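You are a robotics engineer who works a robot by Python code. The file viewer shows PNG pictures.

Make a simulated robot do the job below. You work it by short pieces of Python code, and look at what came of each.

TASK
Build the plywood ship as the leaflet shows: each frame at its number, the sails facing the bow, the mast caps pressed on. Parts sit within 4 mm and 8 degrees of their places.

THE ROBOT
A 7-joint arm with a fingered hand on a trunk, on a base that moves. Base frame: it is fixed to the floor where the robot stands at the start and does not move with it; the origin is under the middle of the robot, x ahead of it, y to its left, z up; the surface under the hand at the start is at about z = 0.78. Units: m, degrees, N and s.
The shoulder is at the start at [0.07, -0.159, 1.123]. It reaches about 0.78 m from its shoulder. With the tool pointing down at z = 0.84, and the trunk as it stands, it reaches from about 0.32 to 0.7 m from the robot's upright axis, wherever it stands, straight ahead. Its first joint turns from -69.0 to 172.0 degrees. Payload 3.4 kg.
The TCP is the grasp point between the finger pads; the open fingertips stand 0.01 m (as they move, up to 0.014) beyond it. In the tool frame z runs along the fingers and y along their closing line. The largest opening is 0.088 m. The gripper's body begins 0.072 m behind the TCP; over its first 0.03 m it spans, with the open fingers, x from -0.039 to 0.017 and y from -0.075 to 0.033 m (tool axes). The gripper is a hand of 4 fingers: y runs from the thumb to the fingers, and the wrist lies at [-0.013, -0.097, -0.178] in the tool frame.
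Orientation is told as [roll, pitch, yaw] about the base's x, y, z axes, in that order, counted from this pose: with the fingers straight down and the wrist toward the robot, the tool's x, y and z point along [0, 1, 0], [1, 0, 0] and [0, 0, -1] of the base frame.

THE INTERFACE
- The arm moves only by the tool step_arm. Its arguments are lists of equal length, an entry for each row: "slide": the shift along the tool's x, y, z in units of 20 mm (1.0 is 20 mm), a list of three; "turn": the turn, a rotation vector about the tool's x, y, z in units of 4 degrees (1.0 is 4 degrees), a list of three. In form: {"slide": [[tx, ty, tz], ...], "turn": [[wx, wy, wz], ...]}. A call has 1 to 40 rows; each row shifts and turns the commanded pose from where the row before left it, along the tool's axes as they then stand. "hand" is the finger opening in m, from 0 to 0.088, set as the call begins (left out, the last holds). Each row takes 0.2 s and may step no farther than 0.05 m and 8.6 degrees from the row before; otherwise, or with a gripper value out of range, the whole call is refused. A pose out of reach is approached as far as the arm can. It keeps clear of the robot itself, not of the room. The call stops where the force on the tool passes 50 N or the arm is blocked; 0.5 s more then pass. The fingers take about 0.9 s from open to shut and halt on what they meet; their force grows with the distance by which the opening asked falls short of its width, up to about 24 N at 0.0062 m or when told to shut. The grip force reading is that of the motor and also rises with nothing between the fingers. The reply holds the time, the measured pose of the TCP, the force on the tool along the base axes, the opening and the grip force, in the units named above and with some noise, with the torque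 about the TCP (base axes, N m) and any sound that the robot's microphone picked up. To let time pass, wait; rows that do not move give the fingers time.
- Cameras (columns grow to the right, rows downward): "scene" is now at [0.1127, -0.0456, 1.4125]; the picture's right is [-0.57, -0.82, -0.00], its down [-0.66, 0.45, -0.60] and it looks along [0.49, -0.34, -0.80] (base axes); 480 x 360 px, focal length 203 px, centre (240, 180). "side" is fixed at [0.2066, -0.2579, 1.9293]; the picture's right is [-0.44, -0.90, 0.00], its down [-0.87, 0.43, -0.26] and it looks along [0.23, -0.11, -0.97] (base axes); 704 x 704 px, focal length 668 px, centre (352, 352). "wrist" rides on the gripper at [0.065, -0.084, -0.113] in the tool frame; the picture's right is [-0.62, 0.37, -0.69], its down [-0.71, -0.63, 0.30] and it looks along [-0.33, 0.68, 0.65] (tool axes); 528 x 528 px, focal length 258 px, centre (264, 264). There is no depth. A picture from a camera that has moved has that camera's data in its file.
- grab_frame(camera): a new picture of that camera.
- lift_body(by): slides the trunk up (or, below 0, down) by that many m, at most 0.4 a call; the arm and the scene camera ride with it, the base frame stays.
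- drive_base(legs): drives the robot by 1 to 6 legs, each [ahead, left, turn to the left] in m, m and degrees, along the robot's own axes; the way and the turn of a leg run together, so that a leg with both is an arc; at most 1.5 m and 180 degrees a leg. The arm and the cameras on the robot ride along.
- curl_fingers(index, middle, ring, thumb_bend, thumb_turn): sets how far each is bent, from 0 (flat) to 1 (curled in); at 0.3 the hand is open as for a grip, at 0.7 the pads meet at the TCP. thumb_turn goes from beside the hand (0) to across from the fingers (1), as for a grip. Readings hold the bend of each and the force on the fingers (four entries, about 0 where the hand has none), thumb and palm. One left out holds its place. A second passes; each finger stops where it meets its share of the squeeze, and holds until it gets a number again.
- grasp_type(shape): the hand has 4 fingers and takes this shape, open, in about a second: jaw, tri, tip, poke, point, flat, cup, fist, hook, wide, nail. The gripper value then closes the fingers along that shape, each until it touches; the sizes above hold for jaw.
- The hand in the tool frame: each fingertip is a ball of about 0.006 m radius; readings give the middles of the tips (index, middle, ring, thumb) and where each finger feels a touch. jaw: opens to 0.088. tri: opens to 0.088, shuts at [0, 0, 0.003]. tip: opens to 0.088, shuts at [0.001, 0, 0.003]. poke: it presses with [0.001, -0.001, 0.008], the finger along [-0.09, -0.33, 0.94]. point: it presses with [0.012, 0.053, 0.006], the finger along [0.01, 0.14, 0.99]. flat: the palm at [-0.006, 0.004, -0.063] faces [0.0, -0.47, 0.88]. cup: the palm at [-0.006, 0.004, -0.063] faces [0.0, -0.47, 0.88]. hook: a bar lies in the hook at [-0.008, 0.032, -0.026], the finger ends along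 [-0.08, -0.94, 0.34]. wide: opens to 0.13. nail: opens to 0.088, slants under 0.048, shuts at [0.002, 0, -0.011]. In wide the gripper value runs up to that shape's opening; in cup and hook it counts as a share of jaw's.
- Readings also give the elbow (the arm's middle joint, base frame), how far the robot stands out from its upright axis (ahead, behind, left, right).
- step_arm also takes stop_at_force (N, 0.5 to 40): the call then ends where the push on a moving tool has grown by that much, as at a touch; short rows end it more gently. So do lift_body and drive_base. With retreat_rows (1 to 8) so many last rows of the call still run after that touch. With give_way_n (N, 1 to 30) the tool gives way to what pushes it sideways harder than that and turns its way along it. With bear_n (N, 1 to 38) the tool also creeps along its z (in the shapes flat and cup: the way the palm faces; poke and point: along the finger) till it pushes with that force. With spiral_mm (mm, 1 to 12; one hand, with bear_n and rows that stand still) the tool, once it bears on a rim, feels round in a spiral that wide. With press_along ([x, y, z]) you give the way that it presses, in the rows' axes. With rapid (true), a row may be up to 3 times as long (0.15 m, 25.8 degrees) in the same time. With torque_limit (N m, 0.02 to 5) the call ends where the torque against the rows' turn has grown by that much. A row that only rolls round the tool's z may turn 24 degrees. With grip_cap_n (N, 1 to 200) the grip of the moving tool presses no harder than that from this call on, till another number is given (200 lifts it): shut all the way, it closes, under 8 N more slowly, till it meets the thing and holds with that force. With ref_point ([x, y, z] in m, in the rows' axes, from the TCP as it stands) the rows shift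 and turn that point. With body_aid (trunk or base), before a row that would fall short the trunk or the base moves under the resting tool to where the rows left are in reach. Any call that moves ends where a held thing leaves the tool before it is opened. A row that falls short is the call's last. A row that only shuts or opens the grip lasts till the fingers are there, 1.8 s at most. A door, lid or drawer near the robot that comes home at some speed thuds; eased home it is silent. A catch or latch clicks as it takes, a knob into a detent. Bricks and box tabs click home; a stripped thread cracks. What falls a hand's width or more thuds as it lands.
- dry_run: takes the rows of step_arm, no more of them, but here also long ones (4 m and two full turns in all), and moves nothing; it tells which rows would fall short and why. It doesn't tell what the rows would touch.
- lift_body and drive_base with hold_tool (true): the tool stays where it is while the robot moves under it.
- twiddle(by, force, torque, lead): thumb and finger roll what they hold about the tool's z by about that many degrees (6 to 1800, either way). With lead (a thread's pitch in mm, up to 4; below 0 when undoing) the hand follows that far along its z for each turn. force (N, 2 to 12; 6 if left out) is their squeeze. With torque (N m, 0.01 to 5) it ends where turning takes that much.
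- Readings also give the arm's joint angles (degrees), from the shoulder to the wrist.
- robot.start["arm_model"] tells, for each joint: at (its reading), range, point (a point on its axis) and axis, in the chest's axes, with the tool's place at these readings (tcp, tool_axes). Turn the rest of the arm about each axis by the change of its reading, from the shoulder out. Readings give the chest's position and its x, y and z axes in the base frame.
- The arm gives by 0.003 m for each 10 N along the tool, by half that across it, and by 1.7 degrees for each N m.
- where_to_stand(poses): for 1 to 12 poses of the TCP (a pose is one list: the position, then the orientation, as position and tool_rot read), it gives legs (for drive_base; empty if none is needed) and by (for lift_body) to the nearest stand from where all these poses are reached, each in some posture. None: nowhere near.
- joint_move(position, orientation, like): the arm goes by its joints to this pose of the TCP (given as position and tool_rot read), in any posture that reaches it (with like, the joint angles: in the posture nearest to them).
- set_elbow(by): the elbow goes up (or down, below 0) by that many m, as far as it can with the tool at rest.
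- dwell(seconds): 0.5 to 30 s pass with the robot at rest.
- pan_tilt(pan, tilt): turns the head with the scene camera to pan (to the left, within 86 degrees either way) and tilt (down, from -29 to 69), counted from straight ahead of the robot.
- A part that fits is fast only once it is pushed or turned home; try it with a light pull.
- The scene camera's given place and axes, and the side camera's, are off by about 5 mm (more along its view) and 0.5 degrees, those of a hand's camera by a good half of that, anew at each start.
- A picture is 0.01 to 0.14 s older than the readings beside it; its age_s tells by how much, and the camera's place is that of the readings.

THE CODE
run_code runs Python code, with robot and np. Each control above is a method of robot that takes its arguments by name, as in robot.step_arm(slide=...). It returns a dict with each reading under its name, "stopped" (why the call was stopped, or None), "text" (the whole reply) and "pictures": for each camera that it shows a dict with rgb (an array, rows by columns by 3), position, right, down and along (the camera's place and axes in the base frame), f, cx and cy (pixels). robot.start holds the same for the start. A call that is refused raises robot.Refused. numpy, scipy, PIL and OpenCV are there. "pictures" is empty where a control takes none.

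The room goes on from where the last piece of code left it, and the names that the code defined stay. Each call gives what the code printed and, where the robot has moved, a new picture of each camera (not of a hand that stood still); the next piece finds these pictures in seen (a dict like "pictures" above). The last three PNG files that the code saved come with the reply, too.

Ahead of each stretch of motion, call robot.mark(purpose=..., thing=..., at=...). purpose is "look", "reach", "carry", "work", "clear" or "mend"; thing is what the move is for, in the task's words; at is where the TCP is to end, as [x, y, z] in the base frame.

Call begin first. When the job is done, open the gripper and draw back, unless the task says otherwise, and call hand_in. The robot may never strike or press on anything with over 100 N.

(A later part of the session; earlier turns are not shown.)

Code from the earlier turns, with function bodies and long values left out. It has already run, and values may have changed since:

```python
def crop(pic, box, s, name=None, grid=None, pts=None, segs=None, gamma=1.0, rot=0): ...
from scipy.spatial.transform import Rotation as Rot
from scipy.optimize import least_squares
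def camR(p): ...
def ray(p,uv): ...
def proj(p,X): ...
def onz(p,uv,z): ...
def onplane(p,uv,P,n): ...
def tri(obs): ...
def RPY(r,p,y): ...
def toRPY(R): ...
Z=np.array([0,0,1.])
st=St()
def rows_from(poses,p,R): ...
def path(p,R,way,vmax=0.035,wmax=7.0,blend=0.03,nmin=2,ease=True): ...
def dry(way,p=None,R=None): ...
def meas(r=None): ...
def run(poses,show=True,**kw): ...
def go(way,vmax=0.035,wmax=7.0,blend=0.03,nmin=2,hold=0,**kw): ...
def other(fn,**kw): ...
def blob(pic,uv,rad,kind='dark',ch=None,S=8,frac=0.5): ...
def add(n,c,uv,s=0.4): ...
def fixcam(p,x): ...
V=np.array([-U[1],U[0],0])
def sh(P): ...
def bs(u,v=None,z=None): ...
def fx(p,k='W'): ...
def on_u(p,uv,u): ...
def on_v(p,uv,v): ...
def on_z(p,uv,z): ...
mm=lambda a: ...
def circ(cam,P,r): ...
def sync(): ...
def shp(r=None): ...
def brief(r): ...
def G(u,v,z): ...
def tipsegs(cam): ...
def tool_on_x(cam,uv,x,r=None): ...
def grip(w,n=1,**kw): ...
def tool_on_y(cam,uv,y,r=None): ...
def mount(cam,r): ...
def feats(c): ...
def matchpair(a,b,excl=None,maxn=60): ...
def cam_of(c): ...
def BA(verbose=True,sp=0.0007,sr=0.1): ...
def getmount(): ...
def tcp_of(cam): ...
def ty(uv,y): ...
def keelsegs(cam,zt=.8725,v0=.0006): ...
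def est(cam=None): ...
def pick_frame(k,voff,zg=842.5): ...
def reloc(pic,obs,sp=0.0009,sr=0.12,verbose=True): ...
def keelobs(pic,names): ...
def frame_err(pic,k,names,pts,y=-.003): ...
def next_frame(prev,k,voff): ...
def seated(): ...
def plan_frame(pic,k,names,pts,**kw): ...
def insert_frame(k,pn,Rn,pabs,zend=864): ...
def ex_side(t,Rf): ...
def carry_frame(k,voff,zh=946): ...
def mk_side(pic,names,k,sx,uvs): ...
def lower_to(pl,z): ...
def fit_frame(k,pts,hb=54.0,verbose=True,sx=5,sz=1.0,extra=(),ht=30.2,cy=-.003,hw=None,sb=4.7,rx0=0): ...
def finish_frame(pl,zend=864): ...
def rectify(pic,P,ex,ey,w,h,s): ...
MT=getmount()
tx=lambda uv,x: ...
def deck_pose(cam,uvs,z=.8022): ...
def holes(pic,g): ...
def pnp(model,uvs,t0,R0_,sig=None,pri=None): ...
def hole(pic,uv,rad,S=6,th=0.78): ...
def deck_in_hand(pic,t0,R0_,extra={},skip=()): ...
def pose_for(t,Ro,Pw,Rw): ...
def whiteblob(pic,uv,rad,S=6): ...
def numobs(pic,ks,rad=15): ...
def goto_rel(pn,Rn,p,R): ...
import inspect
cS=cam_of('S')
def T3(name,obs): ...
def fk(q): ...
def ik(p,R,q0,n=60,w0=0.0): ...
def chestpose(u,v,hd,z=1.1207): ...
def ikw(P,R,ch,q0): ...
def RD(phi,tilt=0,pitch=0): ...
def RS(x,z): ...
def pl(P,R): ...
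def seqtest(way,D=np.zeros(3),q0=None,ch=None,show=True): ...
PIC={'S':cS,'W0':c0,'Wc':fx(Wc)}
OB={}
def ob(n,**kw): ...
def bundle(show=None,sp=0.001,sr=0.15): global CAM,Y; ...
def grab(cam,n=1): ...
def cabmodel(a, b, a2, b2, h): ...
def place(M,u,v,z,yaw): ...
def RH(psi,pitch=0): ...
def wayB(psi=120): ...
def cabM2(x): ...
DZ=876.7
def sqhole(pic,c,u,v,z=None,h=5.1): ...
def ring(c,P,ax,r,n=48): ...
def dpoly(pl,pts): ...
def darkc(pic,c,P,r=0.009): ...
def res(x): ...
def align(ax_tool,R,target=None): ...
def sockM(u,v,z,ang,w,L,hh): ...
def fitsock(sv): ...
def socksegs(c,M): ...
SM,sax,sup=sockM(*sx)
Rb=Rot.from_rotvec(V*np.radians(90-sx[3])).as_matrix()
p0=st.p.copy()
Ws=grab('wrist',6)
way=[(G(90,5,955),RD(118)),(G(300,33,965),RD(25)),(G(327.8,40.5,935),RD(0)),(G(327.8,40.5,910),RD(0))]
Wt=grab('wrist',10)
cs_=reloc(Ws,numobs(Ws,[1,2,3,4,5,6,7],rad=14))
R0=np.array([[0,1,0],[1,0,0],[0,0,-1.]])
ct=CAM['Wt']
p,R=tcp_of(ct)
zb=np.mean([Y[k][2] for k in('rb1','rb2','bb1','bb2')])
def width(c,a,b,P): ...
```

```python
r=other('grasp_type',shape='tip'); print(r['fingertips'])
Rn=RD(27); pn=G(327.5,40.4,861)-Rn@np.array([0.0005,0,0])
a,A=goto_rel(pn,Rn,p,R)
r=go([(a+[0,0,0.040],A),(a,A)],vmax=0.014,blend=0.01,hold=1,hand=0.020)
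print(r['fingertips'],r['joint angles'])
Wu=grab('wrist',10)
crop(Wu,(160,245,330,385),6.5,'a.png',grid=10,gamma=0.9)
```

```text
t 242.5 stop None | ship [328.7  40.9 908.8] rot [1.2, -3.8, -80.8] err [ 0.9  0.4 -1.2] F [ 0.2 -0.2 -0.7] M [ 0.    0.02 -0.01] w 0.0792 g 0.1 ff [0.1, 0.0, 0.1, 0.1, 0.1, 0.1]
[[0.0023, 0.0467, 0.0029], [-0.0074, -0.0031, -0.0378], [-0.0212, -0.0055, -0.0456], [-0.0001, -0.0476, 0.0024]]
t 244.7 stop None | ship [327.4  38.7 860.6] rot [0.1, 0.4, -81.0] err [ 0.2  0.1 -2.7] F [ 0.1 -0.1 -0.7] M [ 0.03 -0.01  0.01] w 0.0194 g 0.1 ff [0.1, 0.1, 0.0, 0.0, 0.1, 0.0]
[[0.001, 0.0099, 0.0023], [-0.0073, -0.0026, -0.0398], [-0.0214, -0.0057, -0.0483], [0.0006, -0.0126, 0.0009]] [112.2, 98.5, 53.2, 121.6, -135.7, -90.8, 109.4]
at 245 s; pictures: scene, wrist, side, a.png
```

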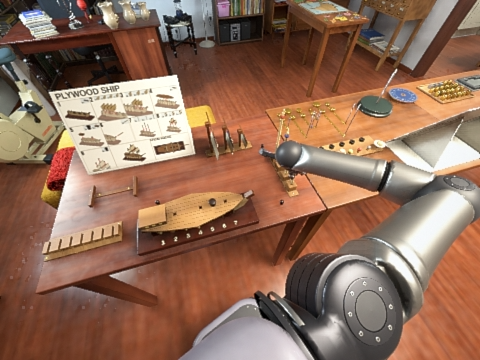

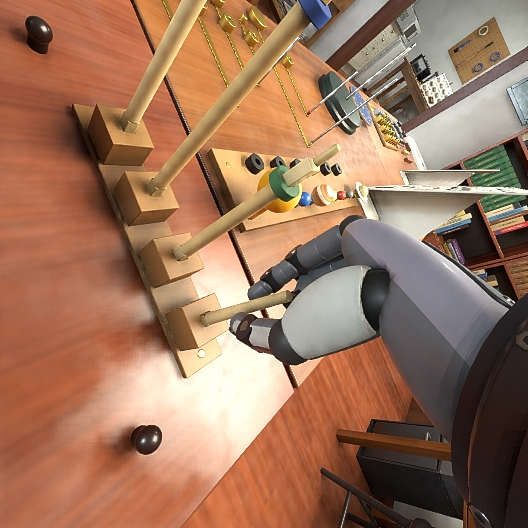

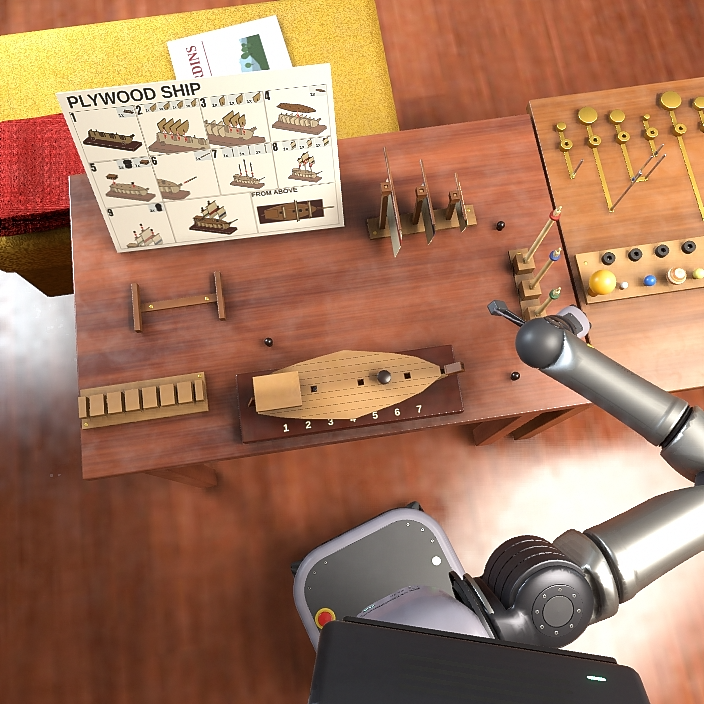

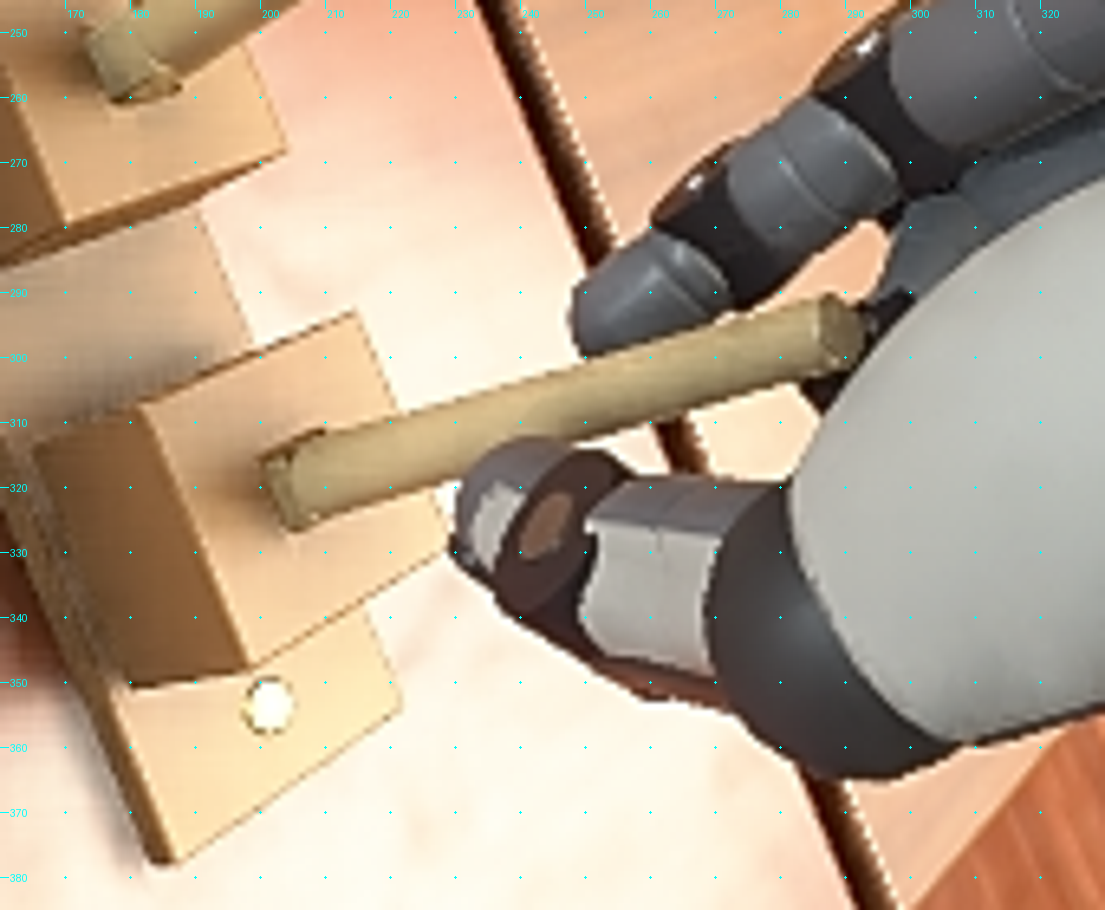

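```python
PIC['Wu']=fx(Wu)
for k in('blk1','blk2'): OB.pop(k,None)
ob('screwH2',Wu=(201.3,353.6)); ob('bstop',Wu=(289.4,296.3))
ob('k1',Wt=(149,331.3),Wu=(181.5,307.3)); ob('k2',Wt=(179.6,315.8),Wu=(214.5,292.6)); ob('k3',Wt=(163.8,366.5),Wu=(198.3,347.7))
ob('cap3',Wu=(148.3,438.8)); ob('cap2',Wu=(38.2,29.8))
bundle(show=['bstop','screwH2','k1','k2','k3','cap3','cap2'])
p,R=tcp_of(CAM['Wu']); print(mm(sh(p)),toRPY(R))
top=R.T@(Y['bstop']-p); bot=R.T@(G(327.5,40.5,813.3)-p); mid=top+(bot-top)*(0.002-top[2])/(bot[2]-top[2]); print(mm(top),mm(bot),mm(mid))
```

```text
Wc [-1.  -0.3  0.6] [ 0.22 -0.05 -0.05]
Wd [-0.4  0.  -0. ] [ 0.   -0.02 -0.01]
Wn [-0.9  0.1 -0. ] [ 0.02 -0.05  0.02]
Wh [-1.4  0.9  0.8] [ 0.09  0.09 -0.01]
Wo [-0.5 -0.5 -0.5] [ 0.   -0.05 -0.04]
Wt [-1.2 -0.1 -0.6] [ 0.15 -0.02  0.  ]
Wu [-0.8  0.7  0.3] [-0.08 -0.11 -0.1 ]
cap2 [302.4 274.6 795.3] {'S': [-0.5, -0.0], 'W0': [0.0, 0.2], 'Wc': [-0.1, 0.2], 'Wd': [-0.0, 0.0], 'Wh': [0.8, -0.0], 'Wt': [-0.1, 0.1], 'Wu': [-0.0, 0.0]}
bstop [327.4  40.2 892.1] {'S': [0.2, 0.1], 'W0': [-0.0, 0.0], 'Wt': [-0.2, 0.9], 'Wu': [0.1, -0.7]}
screwH2 [328.   15.5 787.3] {'S': [-0.0, -0.1], 'W0': [0.0, 0.0], 'Wt': [0.1, 0.1], 'Wu': [-0.1, -0.0]}
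cap3 [271.3  -9.2 794.8] {'S': [-0.2, 0.1], 'W0': [0.1, 0.0], 'Wt': [0.2, 0.2], 'Wu': [-0.1, -0.2]}
k1 [314.5  55.1 810.4] {'Wt': [-0.1, -0.6], 'Wu': [0.0, 0.5]}
k2 [339.   55.8 818.4] {'Wt': [-0.0, -0.1], 'Wu': [0.0, 0.0]}
k3 [312.7  25.8 813.9] {'Wt': [0.0, -0.5], 'Wu': [-0.1, 0.4]}
[327.   39.8 861.1] [  0.0125   0.4145 -80.9494]
[  0.2   0.4 -31. ] [ 0.4  1.2 47.7] [0.3 0.7 2. ]
at 245 s; pictures: none, as the robot has not moved
```

```python
r=grip(0.0,n=2,grip_cap_n=8)
print(r['fingertips'],r['bend'])
Wv=grab('wrist',10)
crop(Wv,(160,245,330,385),6.5,'a.png',grid=10,gamma=0.9,pts=[(289.4,296.3),(201.3,353.6)])
```

```text
t 246.7 stop None | ship [327.5  38.7 860.7] rot [0.1, 0.4, -81.0] err [ 0.3  0.1 -2.6] F [-0.4  0.4 -0.4] M [-0.02 -0.03  0.01] w 0.0042 g 3.9 ff [2.9, 0.0, 0.1, 0.1, 2.9, 0.0]
    {'mean force': [0.09, -0.02, 0.13], 'touch': [[0.0019, 0.0038, 0.0046], None, None, [0.0018, -0.0041, 0.0018]]}
[[0.0008, 0.0075, 0.0035], [-0.007, -0.0033, -0.0461], [-0.0215, -0.005, -0.0519], [0.0011, -0.0094, 0.0025]] [0.68, 0.98, 1.0, 0.68, 1.0]
at 247 s; pictures: scene, wrist, side, a.png
```

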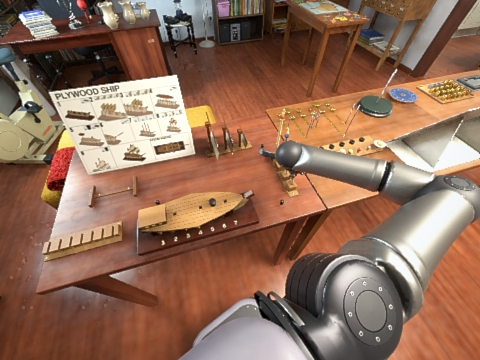

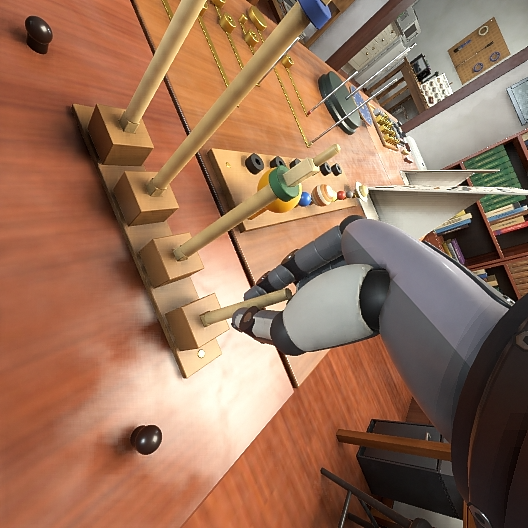

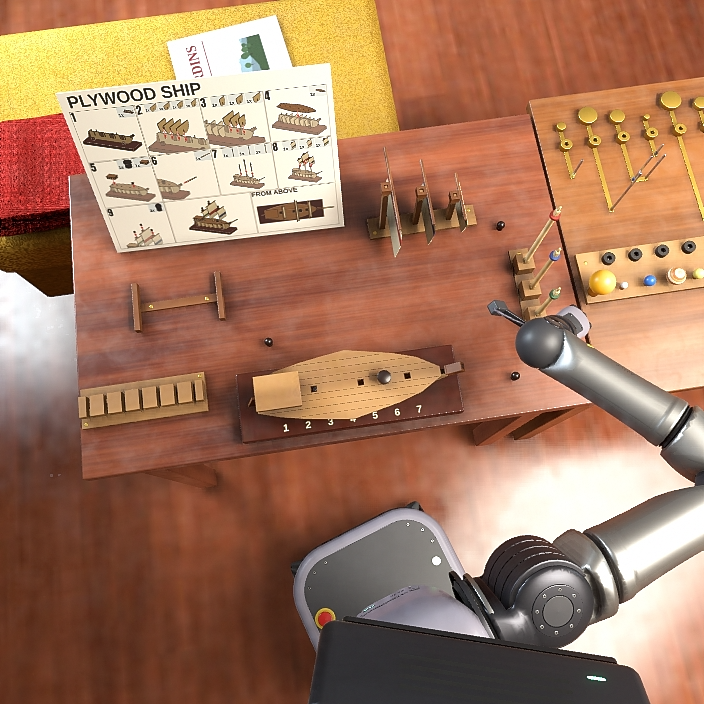

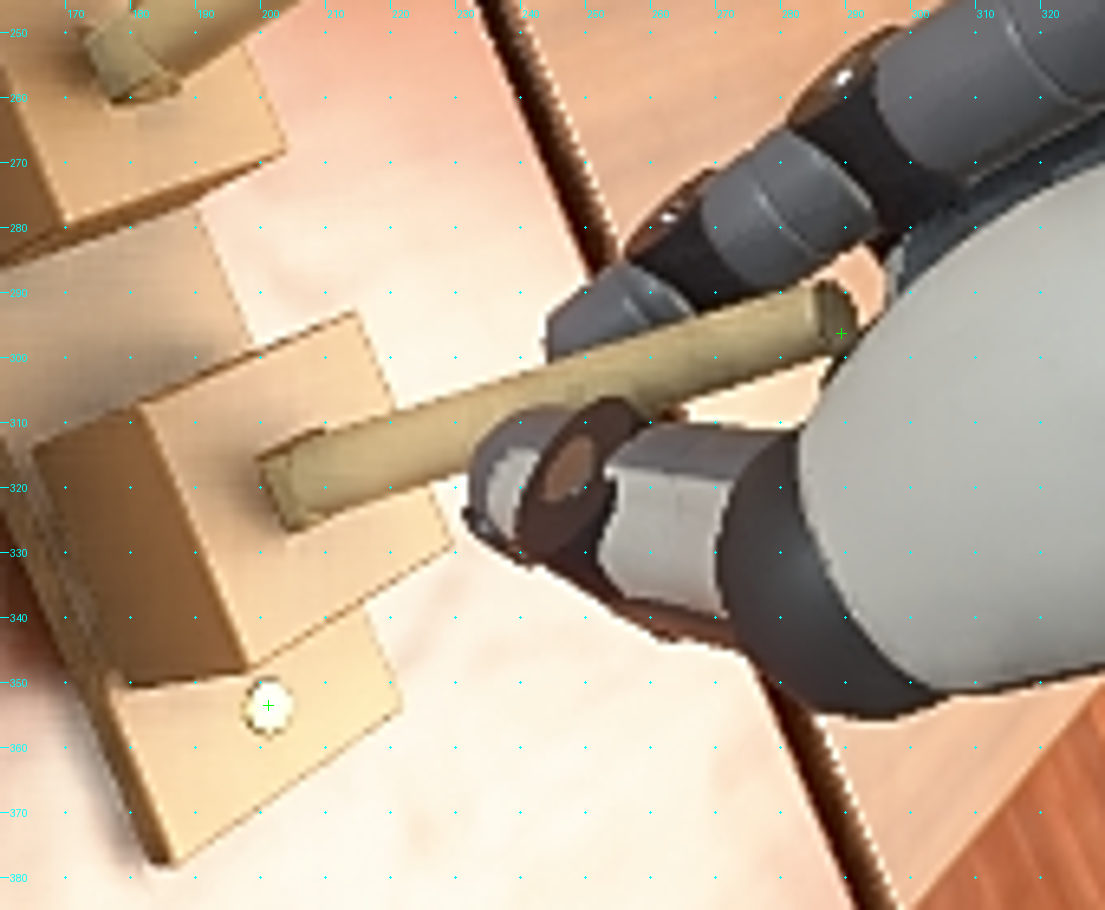

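```python
robot.mark(purpose='carry',thing='bowsprit',at=(SM['M']+sax*0.045).tolist())
p0=st.p.copy()
r=run([(p0,st.R)]*2+path(p0,st.R,[(p0+[0,0,0.045],st.R)],vmax=0.012),hand=0.0,grip_cap_n=16)
print(r['fingertips'],r['bend'])
Ww=grab('wrist',12)
crop(Ww,(150,265,310,365),7,'a.png',grid=10,gamma=0.9)
```

```text
t 248.9 stop None | ship [327.4  39.  905.5] rot [0.1, 0.4, -81.0] err [ 0.2  0.4 -2.8] F [0.1 0.6 0.7] M [-0.02  0.05  0.  ] w 0.0038 g 6.9 ff [6.0, 0.0, 0.1, 0.0, 6.0, 0.0]
    {'touch': [[0.0022, 0.0028, 0.0037], None, None, [0.0018, -0.0039, 0.0022]]}
[[0.0013, 0.0062, 0.0025], [-0.0074, -0.0011, -0.0486], [-0.0209, -0.0042, -0.0549], [0.0003, -0.0084, 0.0016]] [0.69, 1.0, 1.0, 0.68, 1.0]
at 249 s; pictures: scene, wrist, side, a.png
```

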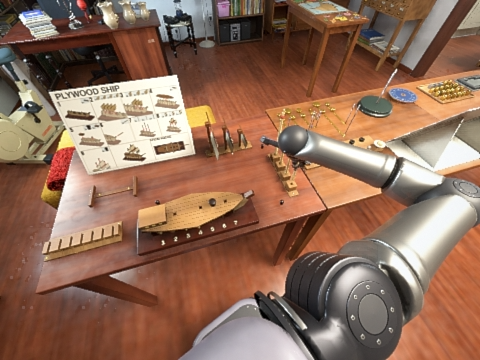

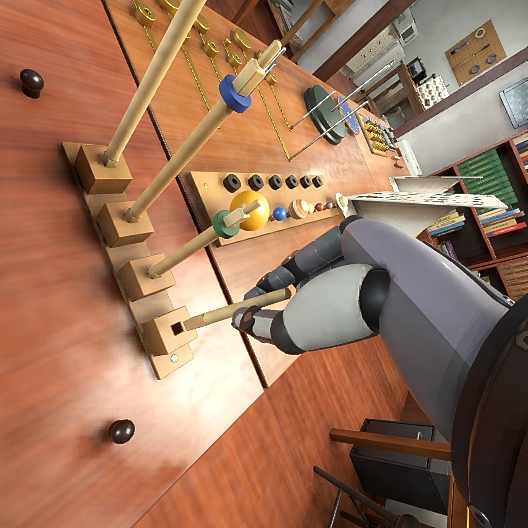

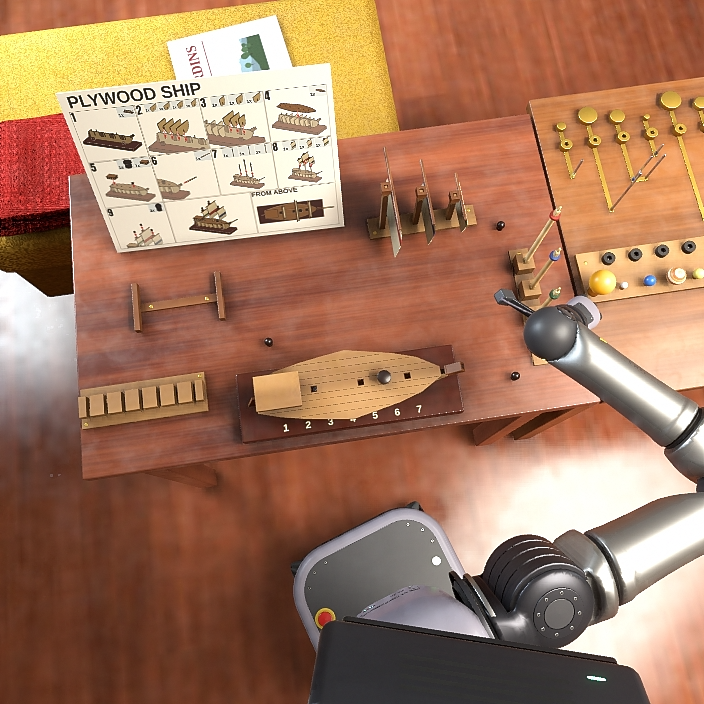

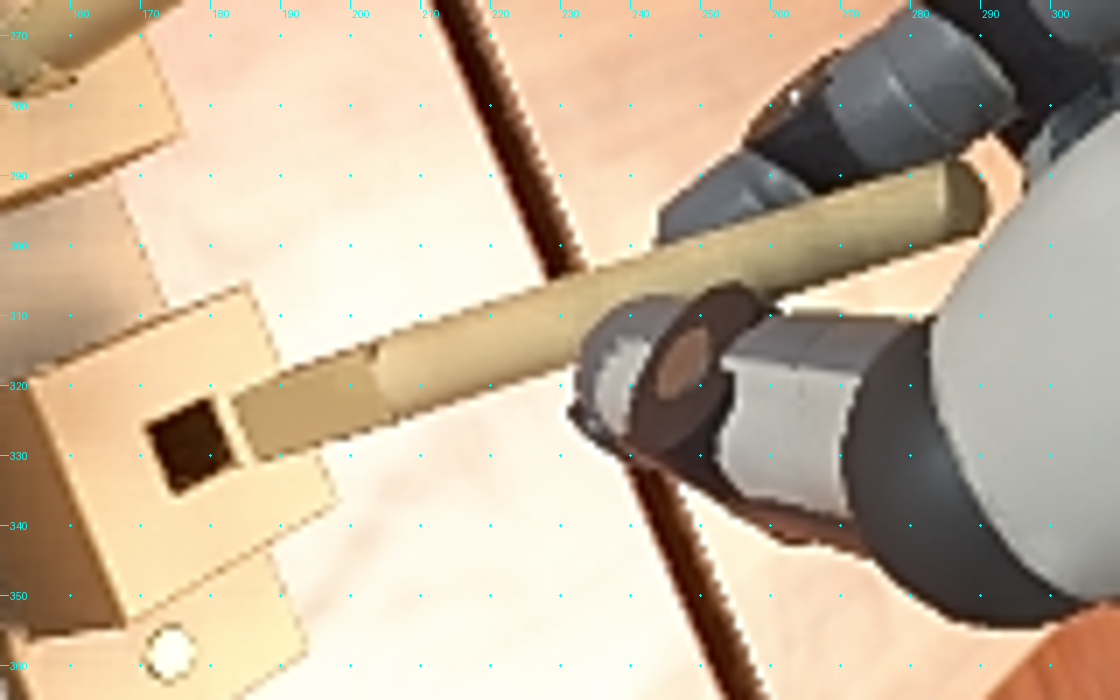

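```python
crop(Ww,(165,305,215,345),22,'a.png',grid=5,gamma=1.2)
crop(Ww,(265,278,300,308),22,'b.png',grid=5,gamma=0.9)
for ph2 in (27,117):
    Rp=Rb@RD(ph2)
    way=[(st.p+[0,0,0.02],st.R),(SM['M']+sax*0.11+[0,0,0.005],Rp),(SM['M']+sax*0.045,Rp),(SM['M']+sax*0.10,Rp)]
    print(ph2); seqtest(way); dry(way)
```

```text
27
[327.  39. 928.] [ 118.  101.   62.  124. -131. -101.  101.] 0.2 elbow [ 422. -250. 1100.] wrist [ 246.  -15. 1106.]
[257.   0. 953.] [131. 123.  65. 119. -87. -86.  90.] 0.0 elbow [ 416. -330. 1030.] wrist [ 362.  -55. 1118.]
[202.   0. 913.] [130. 121.  54. 126. -94. -76.  98.] 0.0 elbow [ 416. -324. 1032.] wrist [ 308.  -55. 1077.]
[249.   0. 943.] [130. 123.  63. 120. -88. -84.  91.] 0.0 elbow [ 416. -331. 1029.] wrist [ 354.  -55. 1107.]
every row is in reach
fingertips at the last pose, as now bent (base frame): [[0.331, -0.609, 0.935], [0.308, -0.646, 0.966], [0.293, -0.649, 0.966], [0.326, -0.602, 0.946]]
117
[327.  39. 928.] [ 118.  101.   62.  124. -131. -101.  101.] 0.2 elbow [ 422. -250. 1100.] wrist [ 246.  -15. 1106.]
[257.   0. 953.] [141. 139.  54. 106. -53. -68. -22.] 0.0 elbow [ 376. -364.  961.] wrist [ 436.  -80. 1004.]
[202.   0. 913.] [142. 143.  44. 111. -58. -59. -24.] 0.0 elbow [ 361. -373.  945.] wrist [382. -80. 963.]
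[249.   0. 943.] [141. 140.  52. 106. -53. -66. -23.] 0.0 elbow [ 373. -366.  957.] wrist [428. -80. 993.]
every row is in reach
fingertips at the last pose, as now bent (base frame): [[0.334, -0.605, 0.942], [0.315, -0.651, 0.961], [0.316, -0.664, 0.953], [0.321, -0.606, 0.937]]
at 249 s; pictures: scene, wrist, side, a.png, b.png
```

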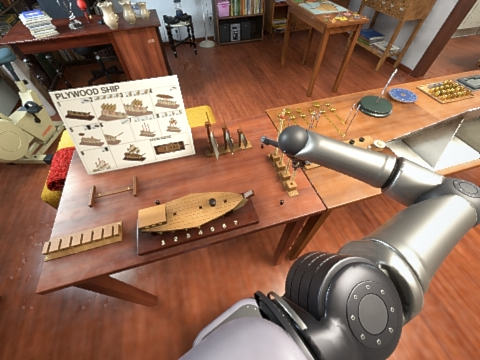

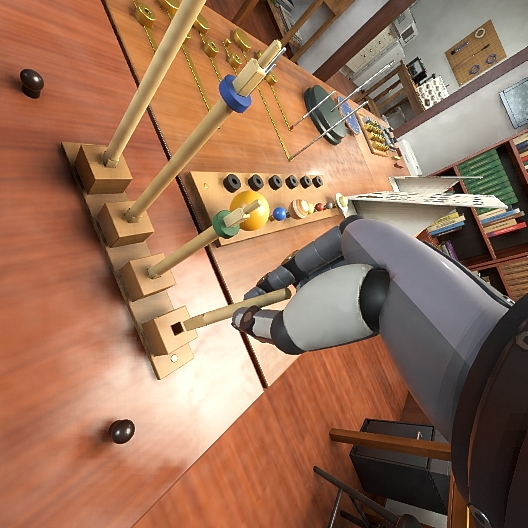

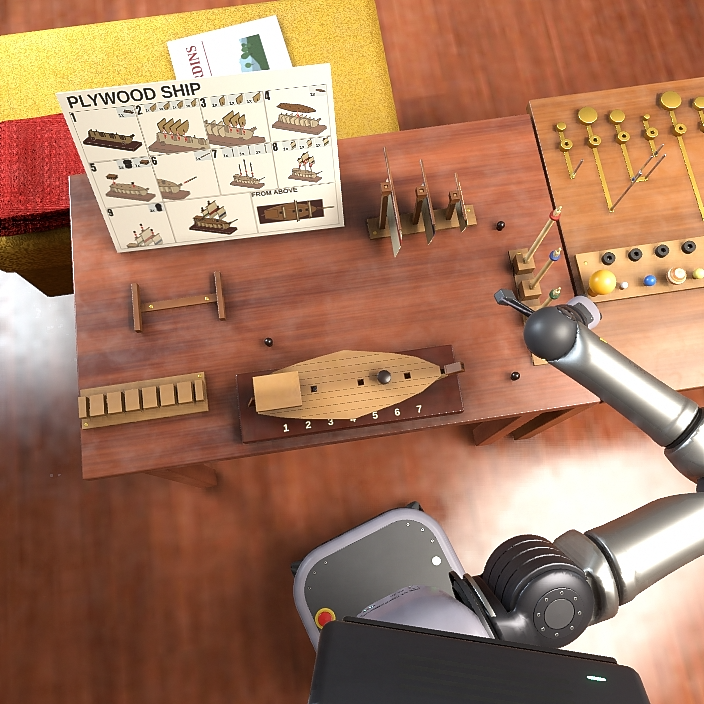

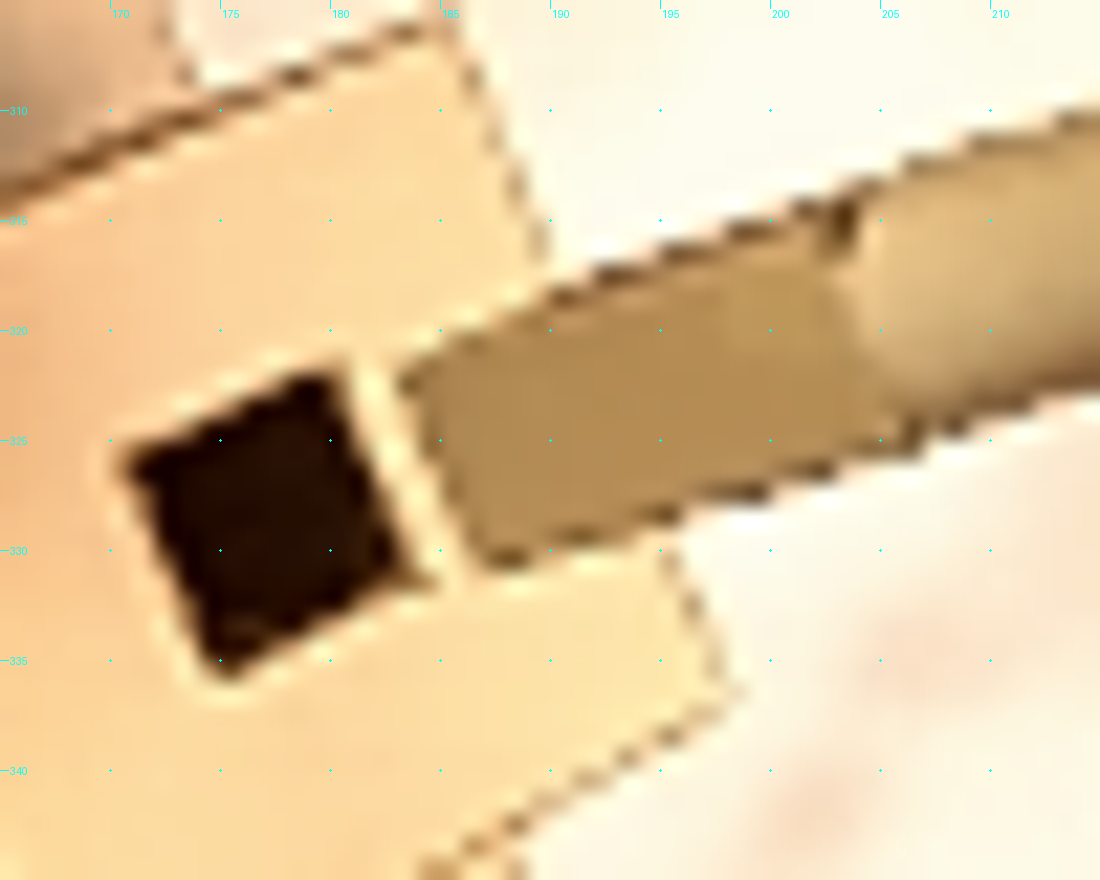

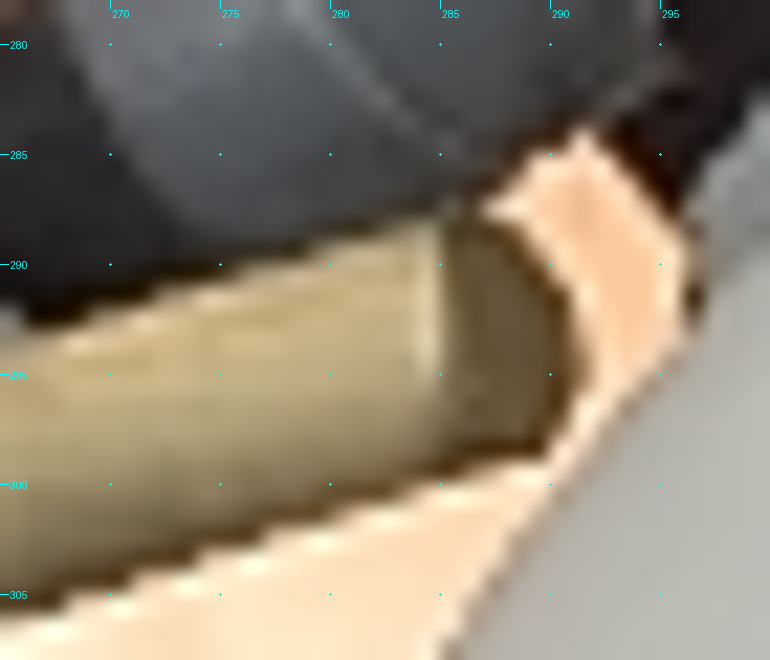

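```python
Rp=Rb@RD(117-0.6)
way=[(st.p+[0,0,0.02]-V*0.004,st.R),(SM['M']+sax*0.112+[0,0,0.003],Rp),(SM['M']+sax*0.092,Rp)]
r=go(way,vmax=0.03,wmax=6.5,blend=[0.018,0.015],hold=1)
print(r['fingertips'],r['joint angles'])
Wx=grab('wrist',12); Sx=grab('side',12); Cx=grab('scene',8)
crop(Wx,(0,0,528,528),2,'a.png',grid=50)
crop(Wx,(130,270,310,370),6.5,'b.png',grid=10,gamma=0.9)
crop(Sx,(435,325,535,385),11,'c.png',grid=10,gamma=0.9)
```

```text
t 254.0 stop None | ship [242.   -0.  936.5] rot [54.4, -22.0, -2.6] err [ 0.1 -0.3 -2. ] F [ 0.3 -0.3 -0.8] M [-0.01 -0.03 -0.02] w 0.0028 g 7.4 ff [6.0, 0.0, 0.0, 0.1, 5.7, 0.1]
    {'touch': [[0.0021, 0.0031, 0.0027], None, None, [0.0021, -0.0031, 0.0032]]}
[[0.0023, 0.0079, 0.0037], [-0.0074, -0.0011, -0.0486], [-0.0209, -0.0042, -0.0549], [0.0009, -0.007, 0.0017]] [133.0, 135.7, 51.5, 107.5, -45.8, -59.4, -27.8]
at 254 s; pictures: scene, wrist, side, a.png, b.png, c.png
```

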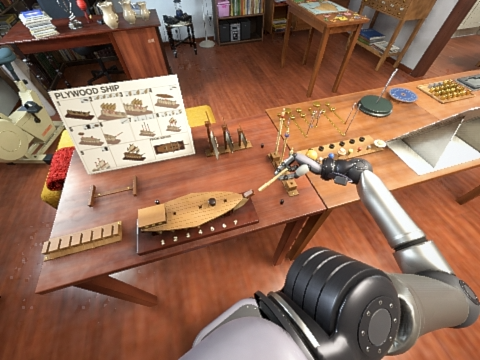

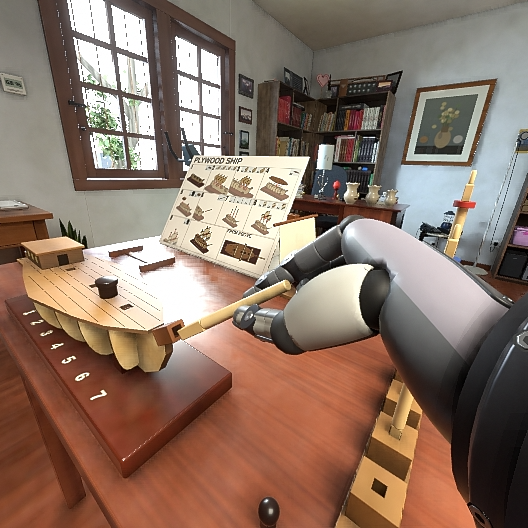

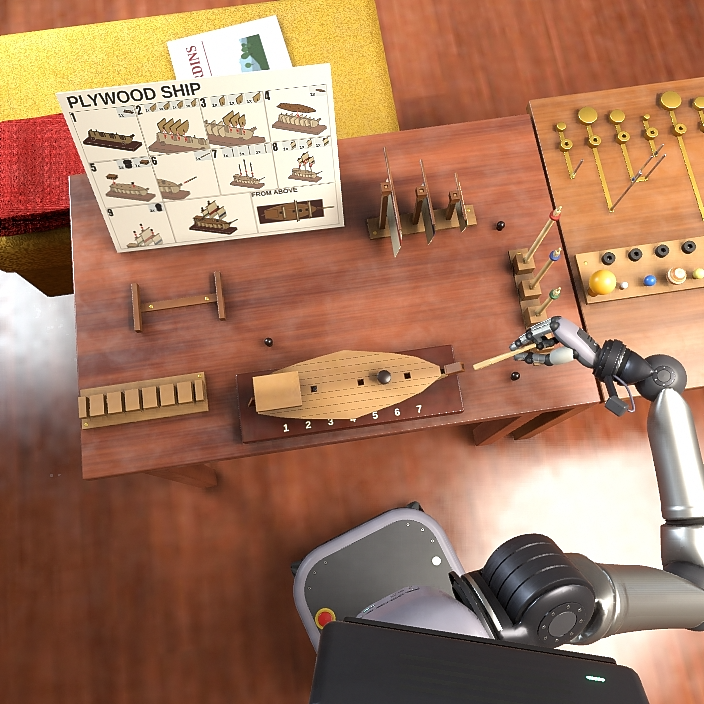

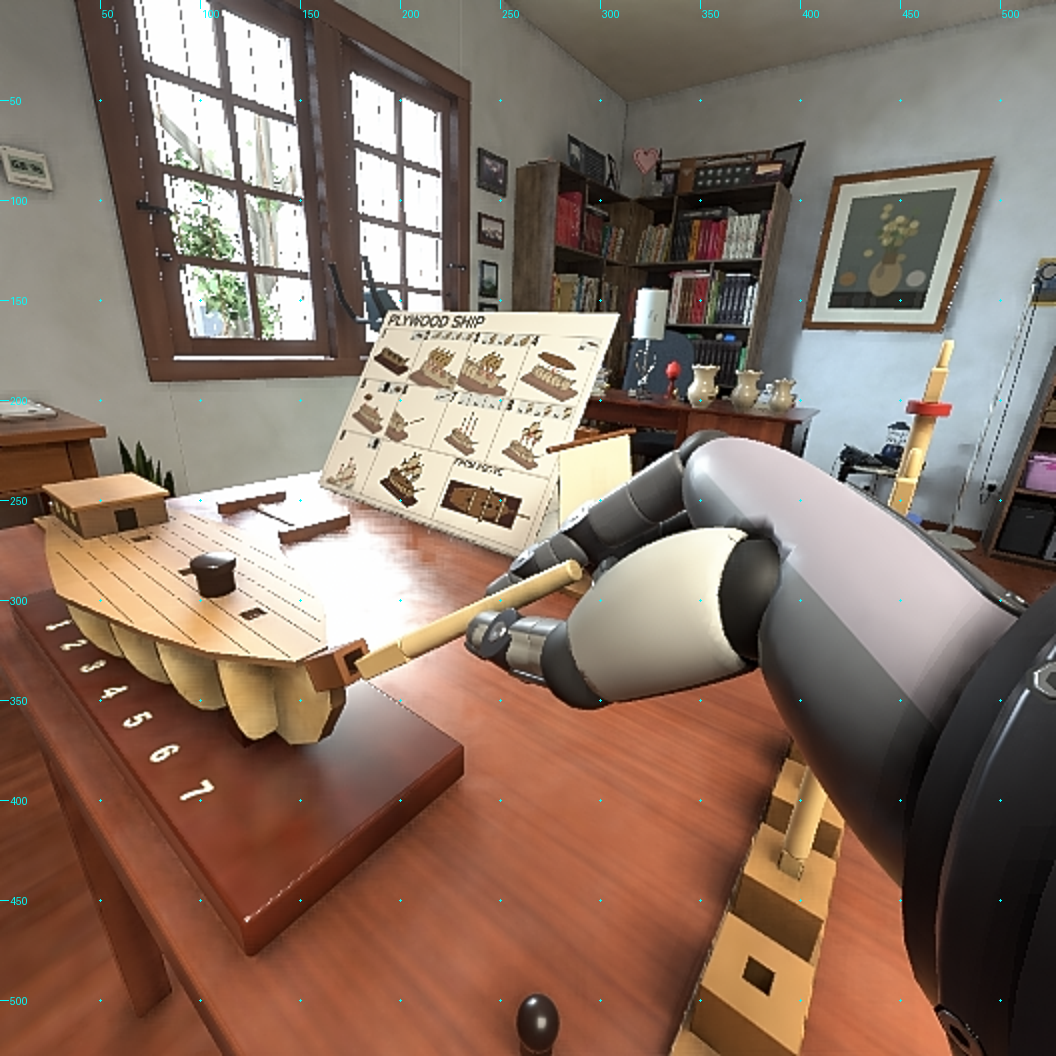

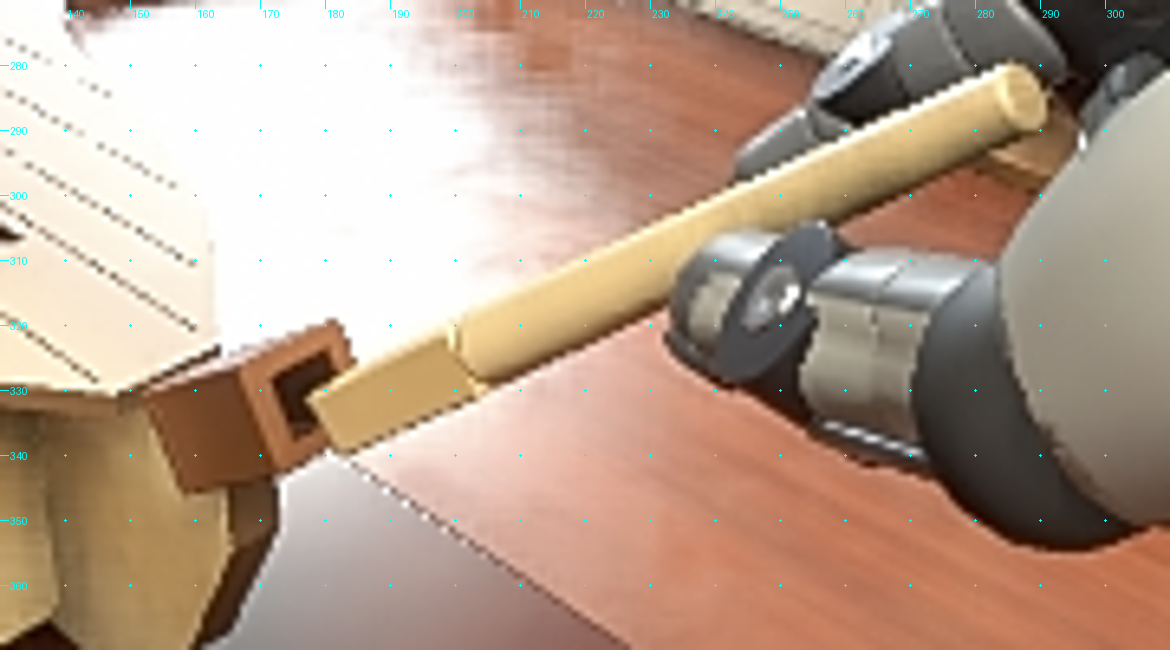

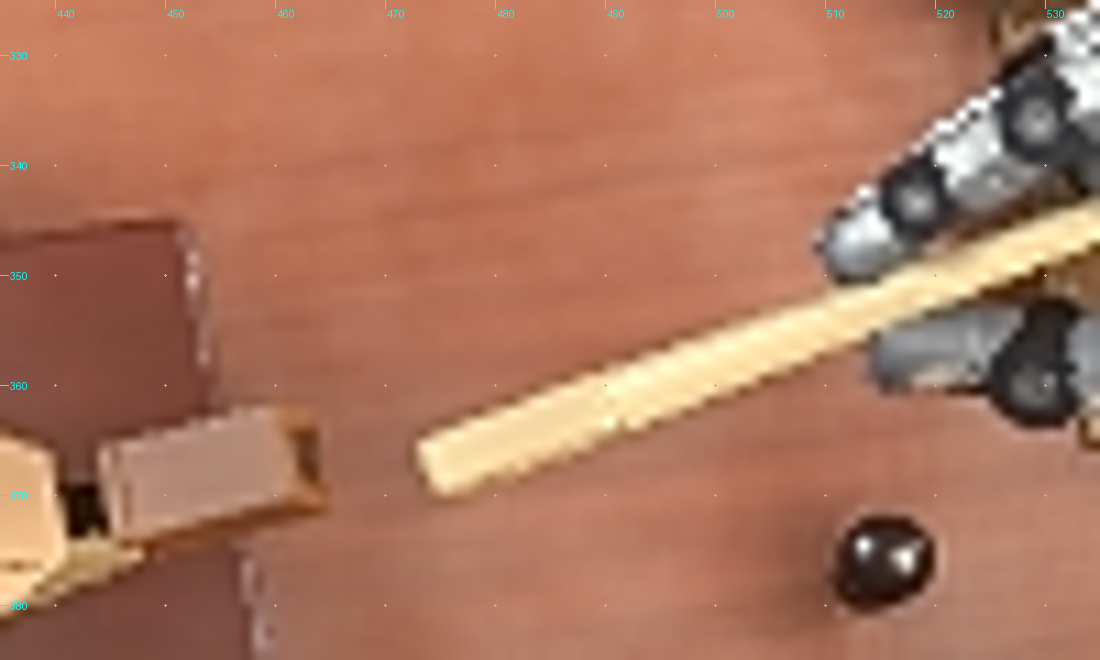

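```python
Wx2=grab('wrist',8)
print('change',np.abs(Wx2['rgb'].astype(float)-Wx['rgb'])[275:345,170:295].mean())
crop(Wx,(148,312,213,352),18,'a.png',grid=5,gamma=1.0)
crop(Sx,(465,328,550,378),14,'b.png',grid=5,gamma=1.3)
cx_=reloc(Wx,numobs(Wx,[3,4,5,6,7],rad=11))
print({k:proj(cx_,SM[k]).round(1).tolist() for k in('fTN','fTF','fBN','hTN','hTF','hBN','rTN','rBN')})
```

```text
change 1.5491428571428572
reloc shift [-0.9  0.2  1.3] [ 0.11 -0.01  0.1 ] res [[0.1, -0.1], [0.1, 0.1], [-0.1, 0.1], [-0.1, -0.4], [-0.1, -0.0]]
{'fTN': [165.4, 325.7], 'fTF': [181.3, 318.1], 'fBN': [172.7, 343.0], 'hTN': [170.7, 327.7], 'hTF': [179.5, 323.4], 'hBN': [174.7, 337.2], 'rTN': [151.0, 330.6], 'rBN': [157.7, 346.5]}
at 254 s; pictures: a.png, b.png
```

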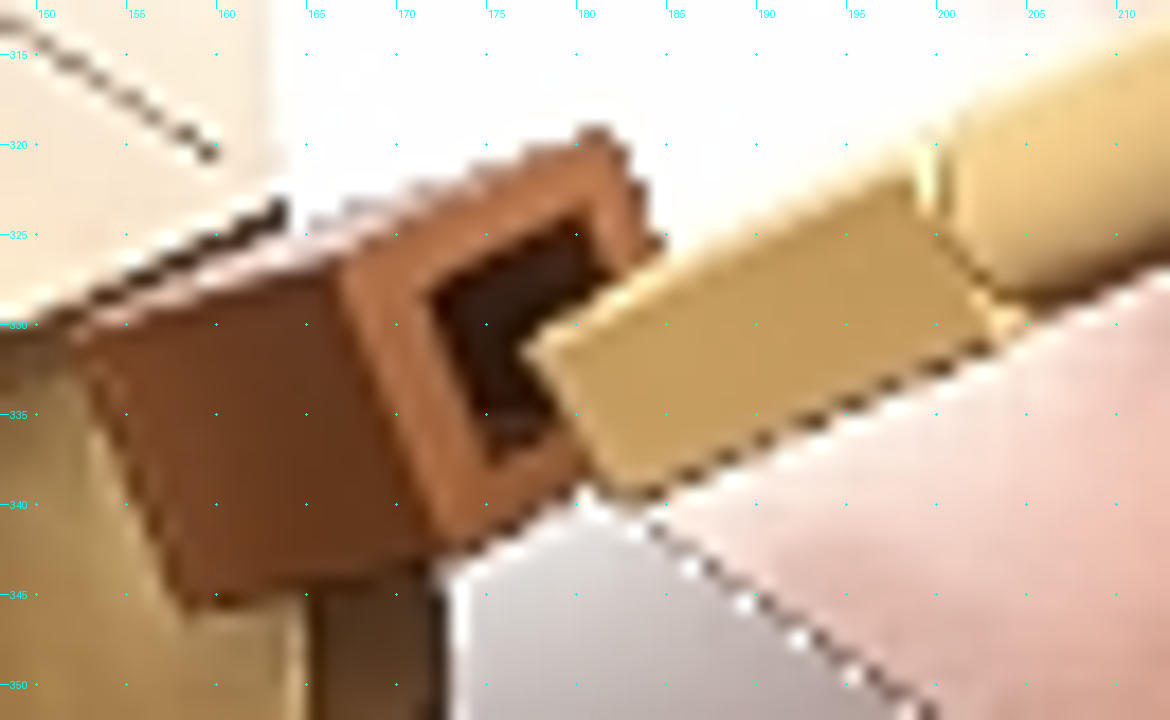

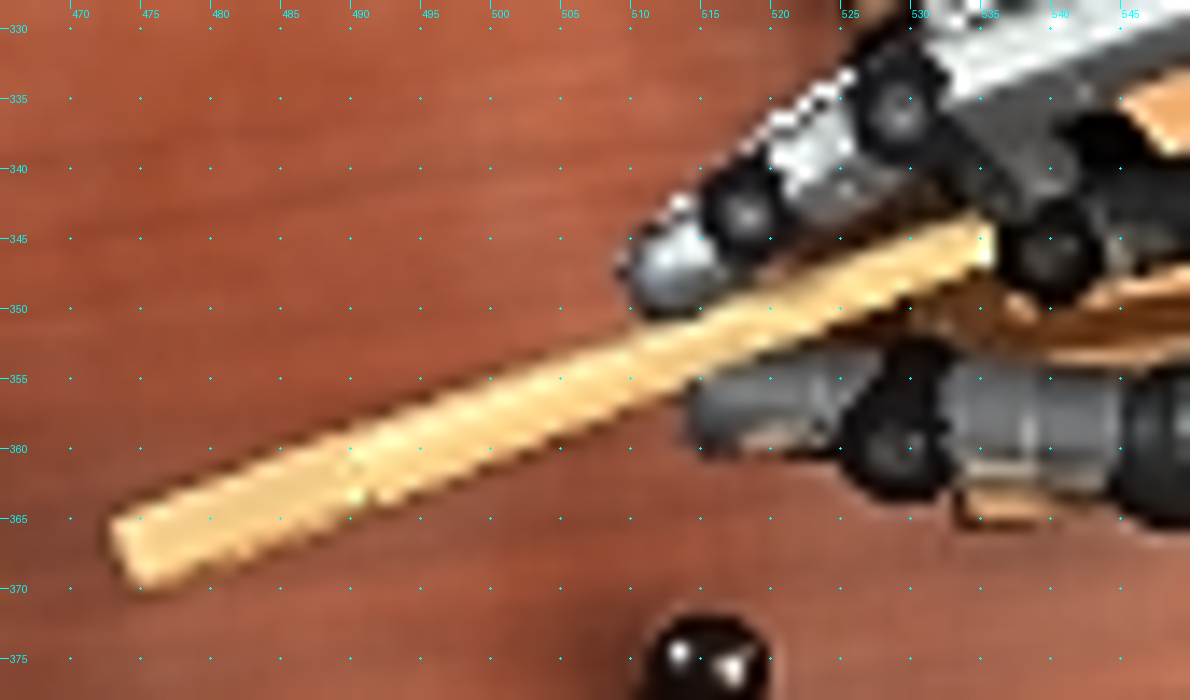

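```python
so={'fTN':(166.3,326.3),'fTF':(181.8,318.7),'fBN':(172.8,343.0),'hTN':(171.2,328.3),'hTF':(180.2,323.4),'hBN':(175.3,338.2),'rTN':(151.6,330.9),'rBN':(158.2,346.4)}
cx_=reloc(Wx,numobs(Wx,[3,4,5,6,7],rad=11)+[(SM[k],uv,.4) for k,uv in so.items()])
RSK=np.array([-sup,V,sax]).T; print(np.linalg.det(RSK))     # rod frame when seated: z along the rod, y along v
def rodM(L=104.6,F=28,h=3.9):
    M={'top':np.array([0,0,L])/1000,'end':np.zeros(3)}
    for n,x,y in (('TN',-1,-1),('TF',-1,1),('BN',1,-1),('BF',1,1)): M['e'+n]=np.array([x*h,y*h,0])/1000; M['s'+n]=np.array([x*h,y*h,F])/1000
    return M
def dline(a,b,pts):
    d=(b-a)/np.linalg.norm(b-a); return (np.array(pts)-a)@np.array([-d[1],d[0]])
def fitrod(views,lines=(),roll=(0,6)):
    def res(x):
        M=rodM(*x[6:]); P=SM['M']+RSK@x[:3]/1000; R=RSK@Rot.from_rotvec(x[3:6],degrees=True).as_matrix()
        e=[(proj(c,P+R@M[k])-uv)/sg for c,o,sg in views for k,uv in o.items()]
        e+=[dline(proj(c,P),proj(c,P+R@M['top']),pts)/sg for c,pts,sg in lines]
        e+=[[(x[6]-104.6)/1,(x[7]-28)/2,(x[8]-3.9)/.2,(x[5]-roll[0])/roll[1]]]
        return np.concatenate(e)
    s=least_squares(res,[0,0,15,0,0,0,104.6,28,3.9]); x=s.x
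    print('foot (down,v,out)',x[:3].round(2),'rot',x[3:6].round(2),x[6:].round(1),'sd',np.sqrt(np.diag(np.linalg.inv(s.jac.T@s.jac)))[:6].round(2),'max',np.abs(s.fun).max().round(1))
    return SM['M']+RSK@x[:3]/1000,RSK@Rot.from_rotvec(x[3:6],degrees=True).as_matrix(),rodM(*x[6:])
wo={'eTN':(176.8,331.3),'eBN':(182.3,340.3),'sTN':(198.6,321.7),'sBN':(203.8,331.4),'top':(287.3,284.8)}
Pr,Rr,RM=fitrod([(cx_,wo,.4),(cS,{'eTF':(472.6,364.9),'eBN':(475.8,370.4),'top':(535.2,345.1)},.4)],[(cS,[(500,358),(510,354.3),(525,348.8)],.3)])
p,R=tcp_of(cx_); tr=R.T@(Pr-p); Ror=R.T@Rr; print('in tool',mm(tr),Ror[:,2].round(3),'at z=3',mm(tr+Ror[:,2]*(0.003-tr[2])/Ror[2,2]))
```

```text
reloc shift [-1.5 -0.1  1.6] [0.1  0.03 0.01] res [[0.2, -0.2], [0.2, 0.1], [0.0, 0.2], [0.1, -0.3], [0.1, 0.2], [-0.3, -0.3], [0.0, -0.3], [0.4, 0.3], [0.0, -0.2], [-0.2, 0.4], [-0.1, -0.6], [-0.1, 0.0], [-0.1, 0.4]]
1.0
foot (down,v,out) [ 2.39 -5.81 18.18] rot [-4.18 -4.75  4.05] [105.1  29.    3.9] sd [0.25 0.27 0.41 0.28 0.23 2.12] max 1.5
in tool [-0.3 -7.1 72.6] [ 0.048  0.102 -0.994] at z=3 [3.1 0.  3. ]
at 254 s; pictures: none, as the robot has not moved
```

```python
pn,Rn=pose_for(tr,Ror,SM['M']+sax*0.006,RSK@Rot.from_euler('z',0.8,degrees=True).as_matrix())
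r=go([goto_rel(pn,Rn,p,R)],vmax=0.008,wmax=2.5,nmin=3,hold=1)
print(r['fingertips'])
Wy=grab('wrist',12); Sy=grab('side',12)
crop(Wy,(148,308,213,348),18,'a.png',grid=5,gamma=1.0,pts=[proj(MT,tr+Ror@RM[k]) for k in wo])
crop(Sy,(440,332,540,382),12,'b.png',grid=5,gamma=1.3)
crop(Wy,(265,270,300,300),16,'c.png',grid=5,gamma=1.0,pts=[proj(MT,tr+Ror@RM[k]) for k in wo])
```

```text
t 255.4 stop None | ship [236.1   1.8 926. ] rot [59.2, -22.5, -9.7] err [ 2.1  1.  -2.8] F [-0.   0.1 -0.4] M [ 0.    0.03 -0.02] w 0.0023 g 6.9 ff [6.0, 0.1, 0.0, 0.0, 5.7, 0.0]
    {'touch': [[0.0022, 0.003, 0.0026], None, None, [0.0018, -0.0026, 0.003]]}
[[0.0023, 0.0079, 0.0037], [-0.0074, -0.0011, -0.0486], [-0.0209, -0.0042, -0.0549], [0.0009, -0.007, 0.0017]]
at 255 s; pictures: scene, wrist, side, a.png, b.png, c.png
```

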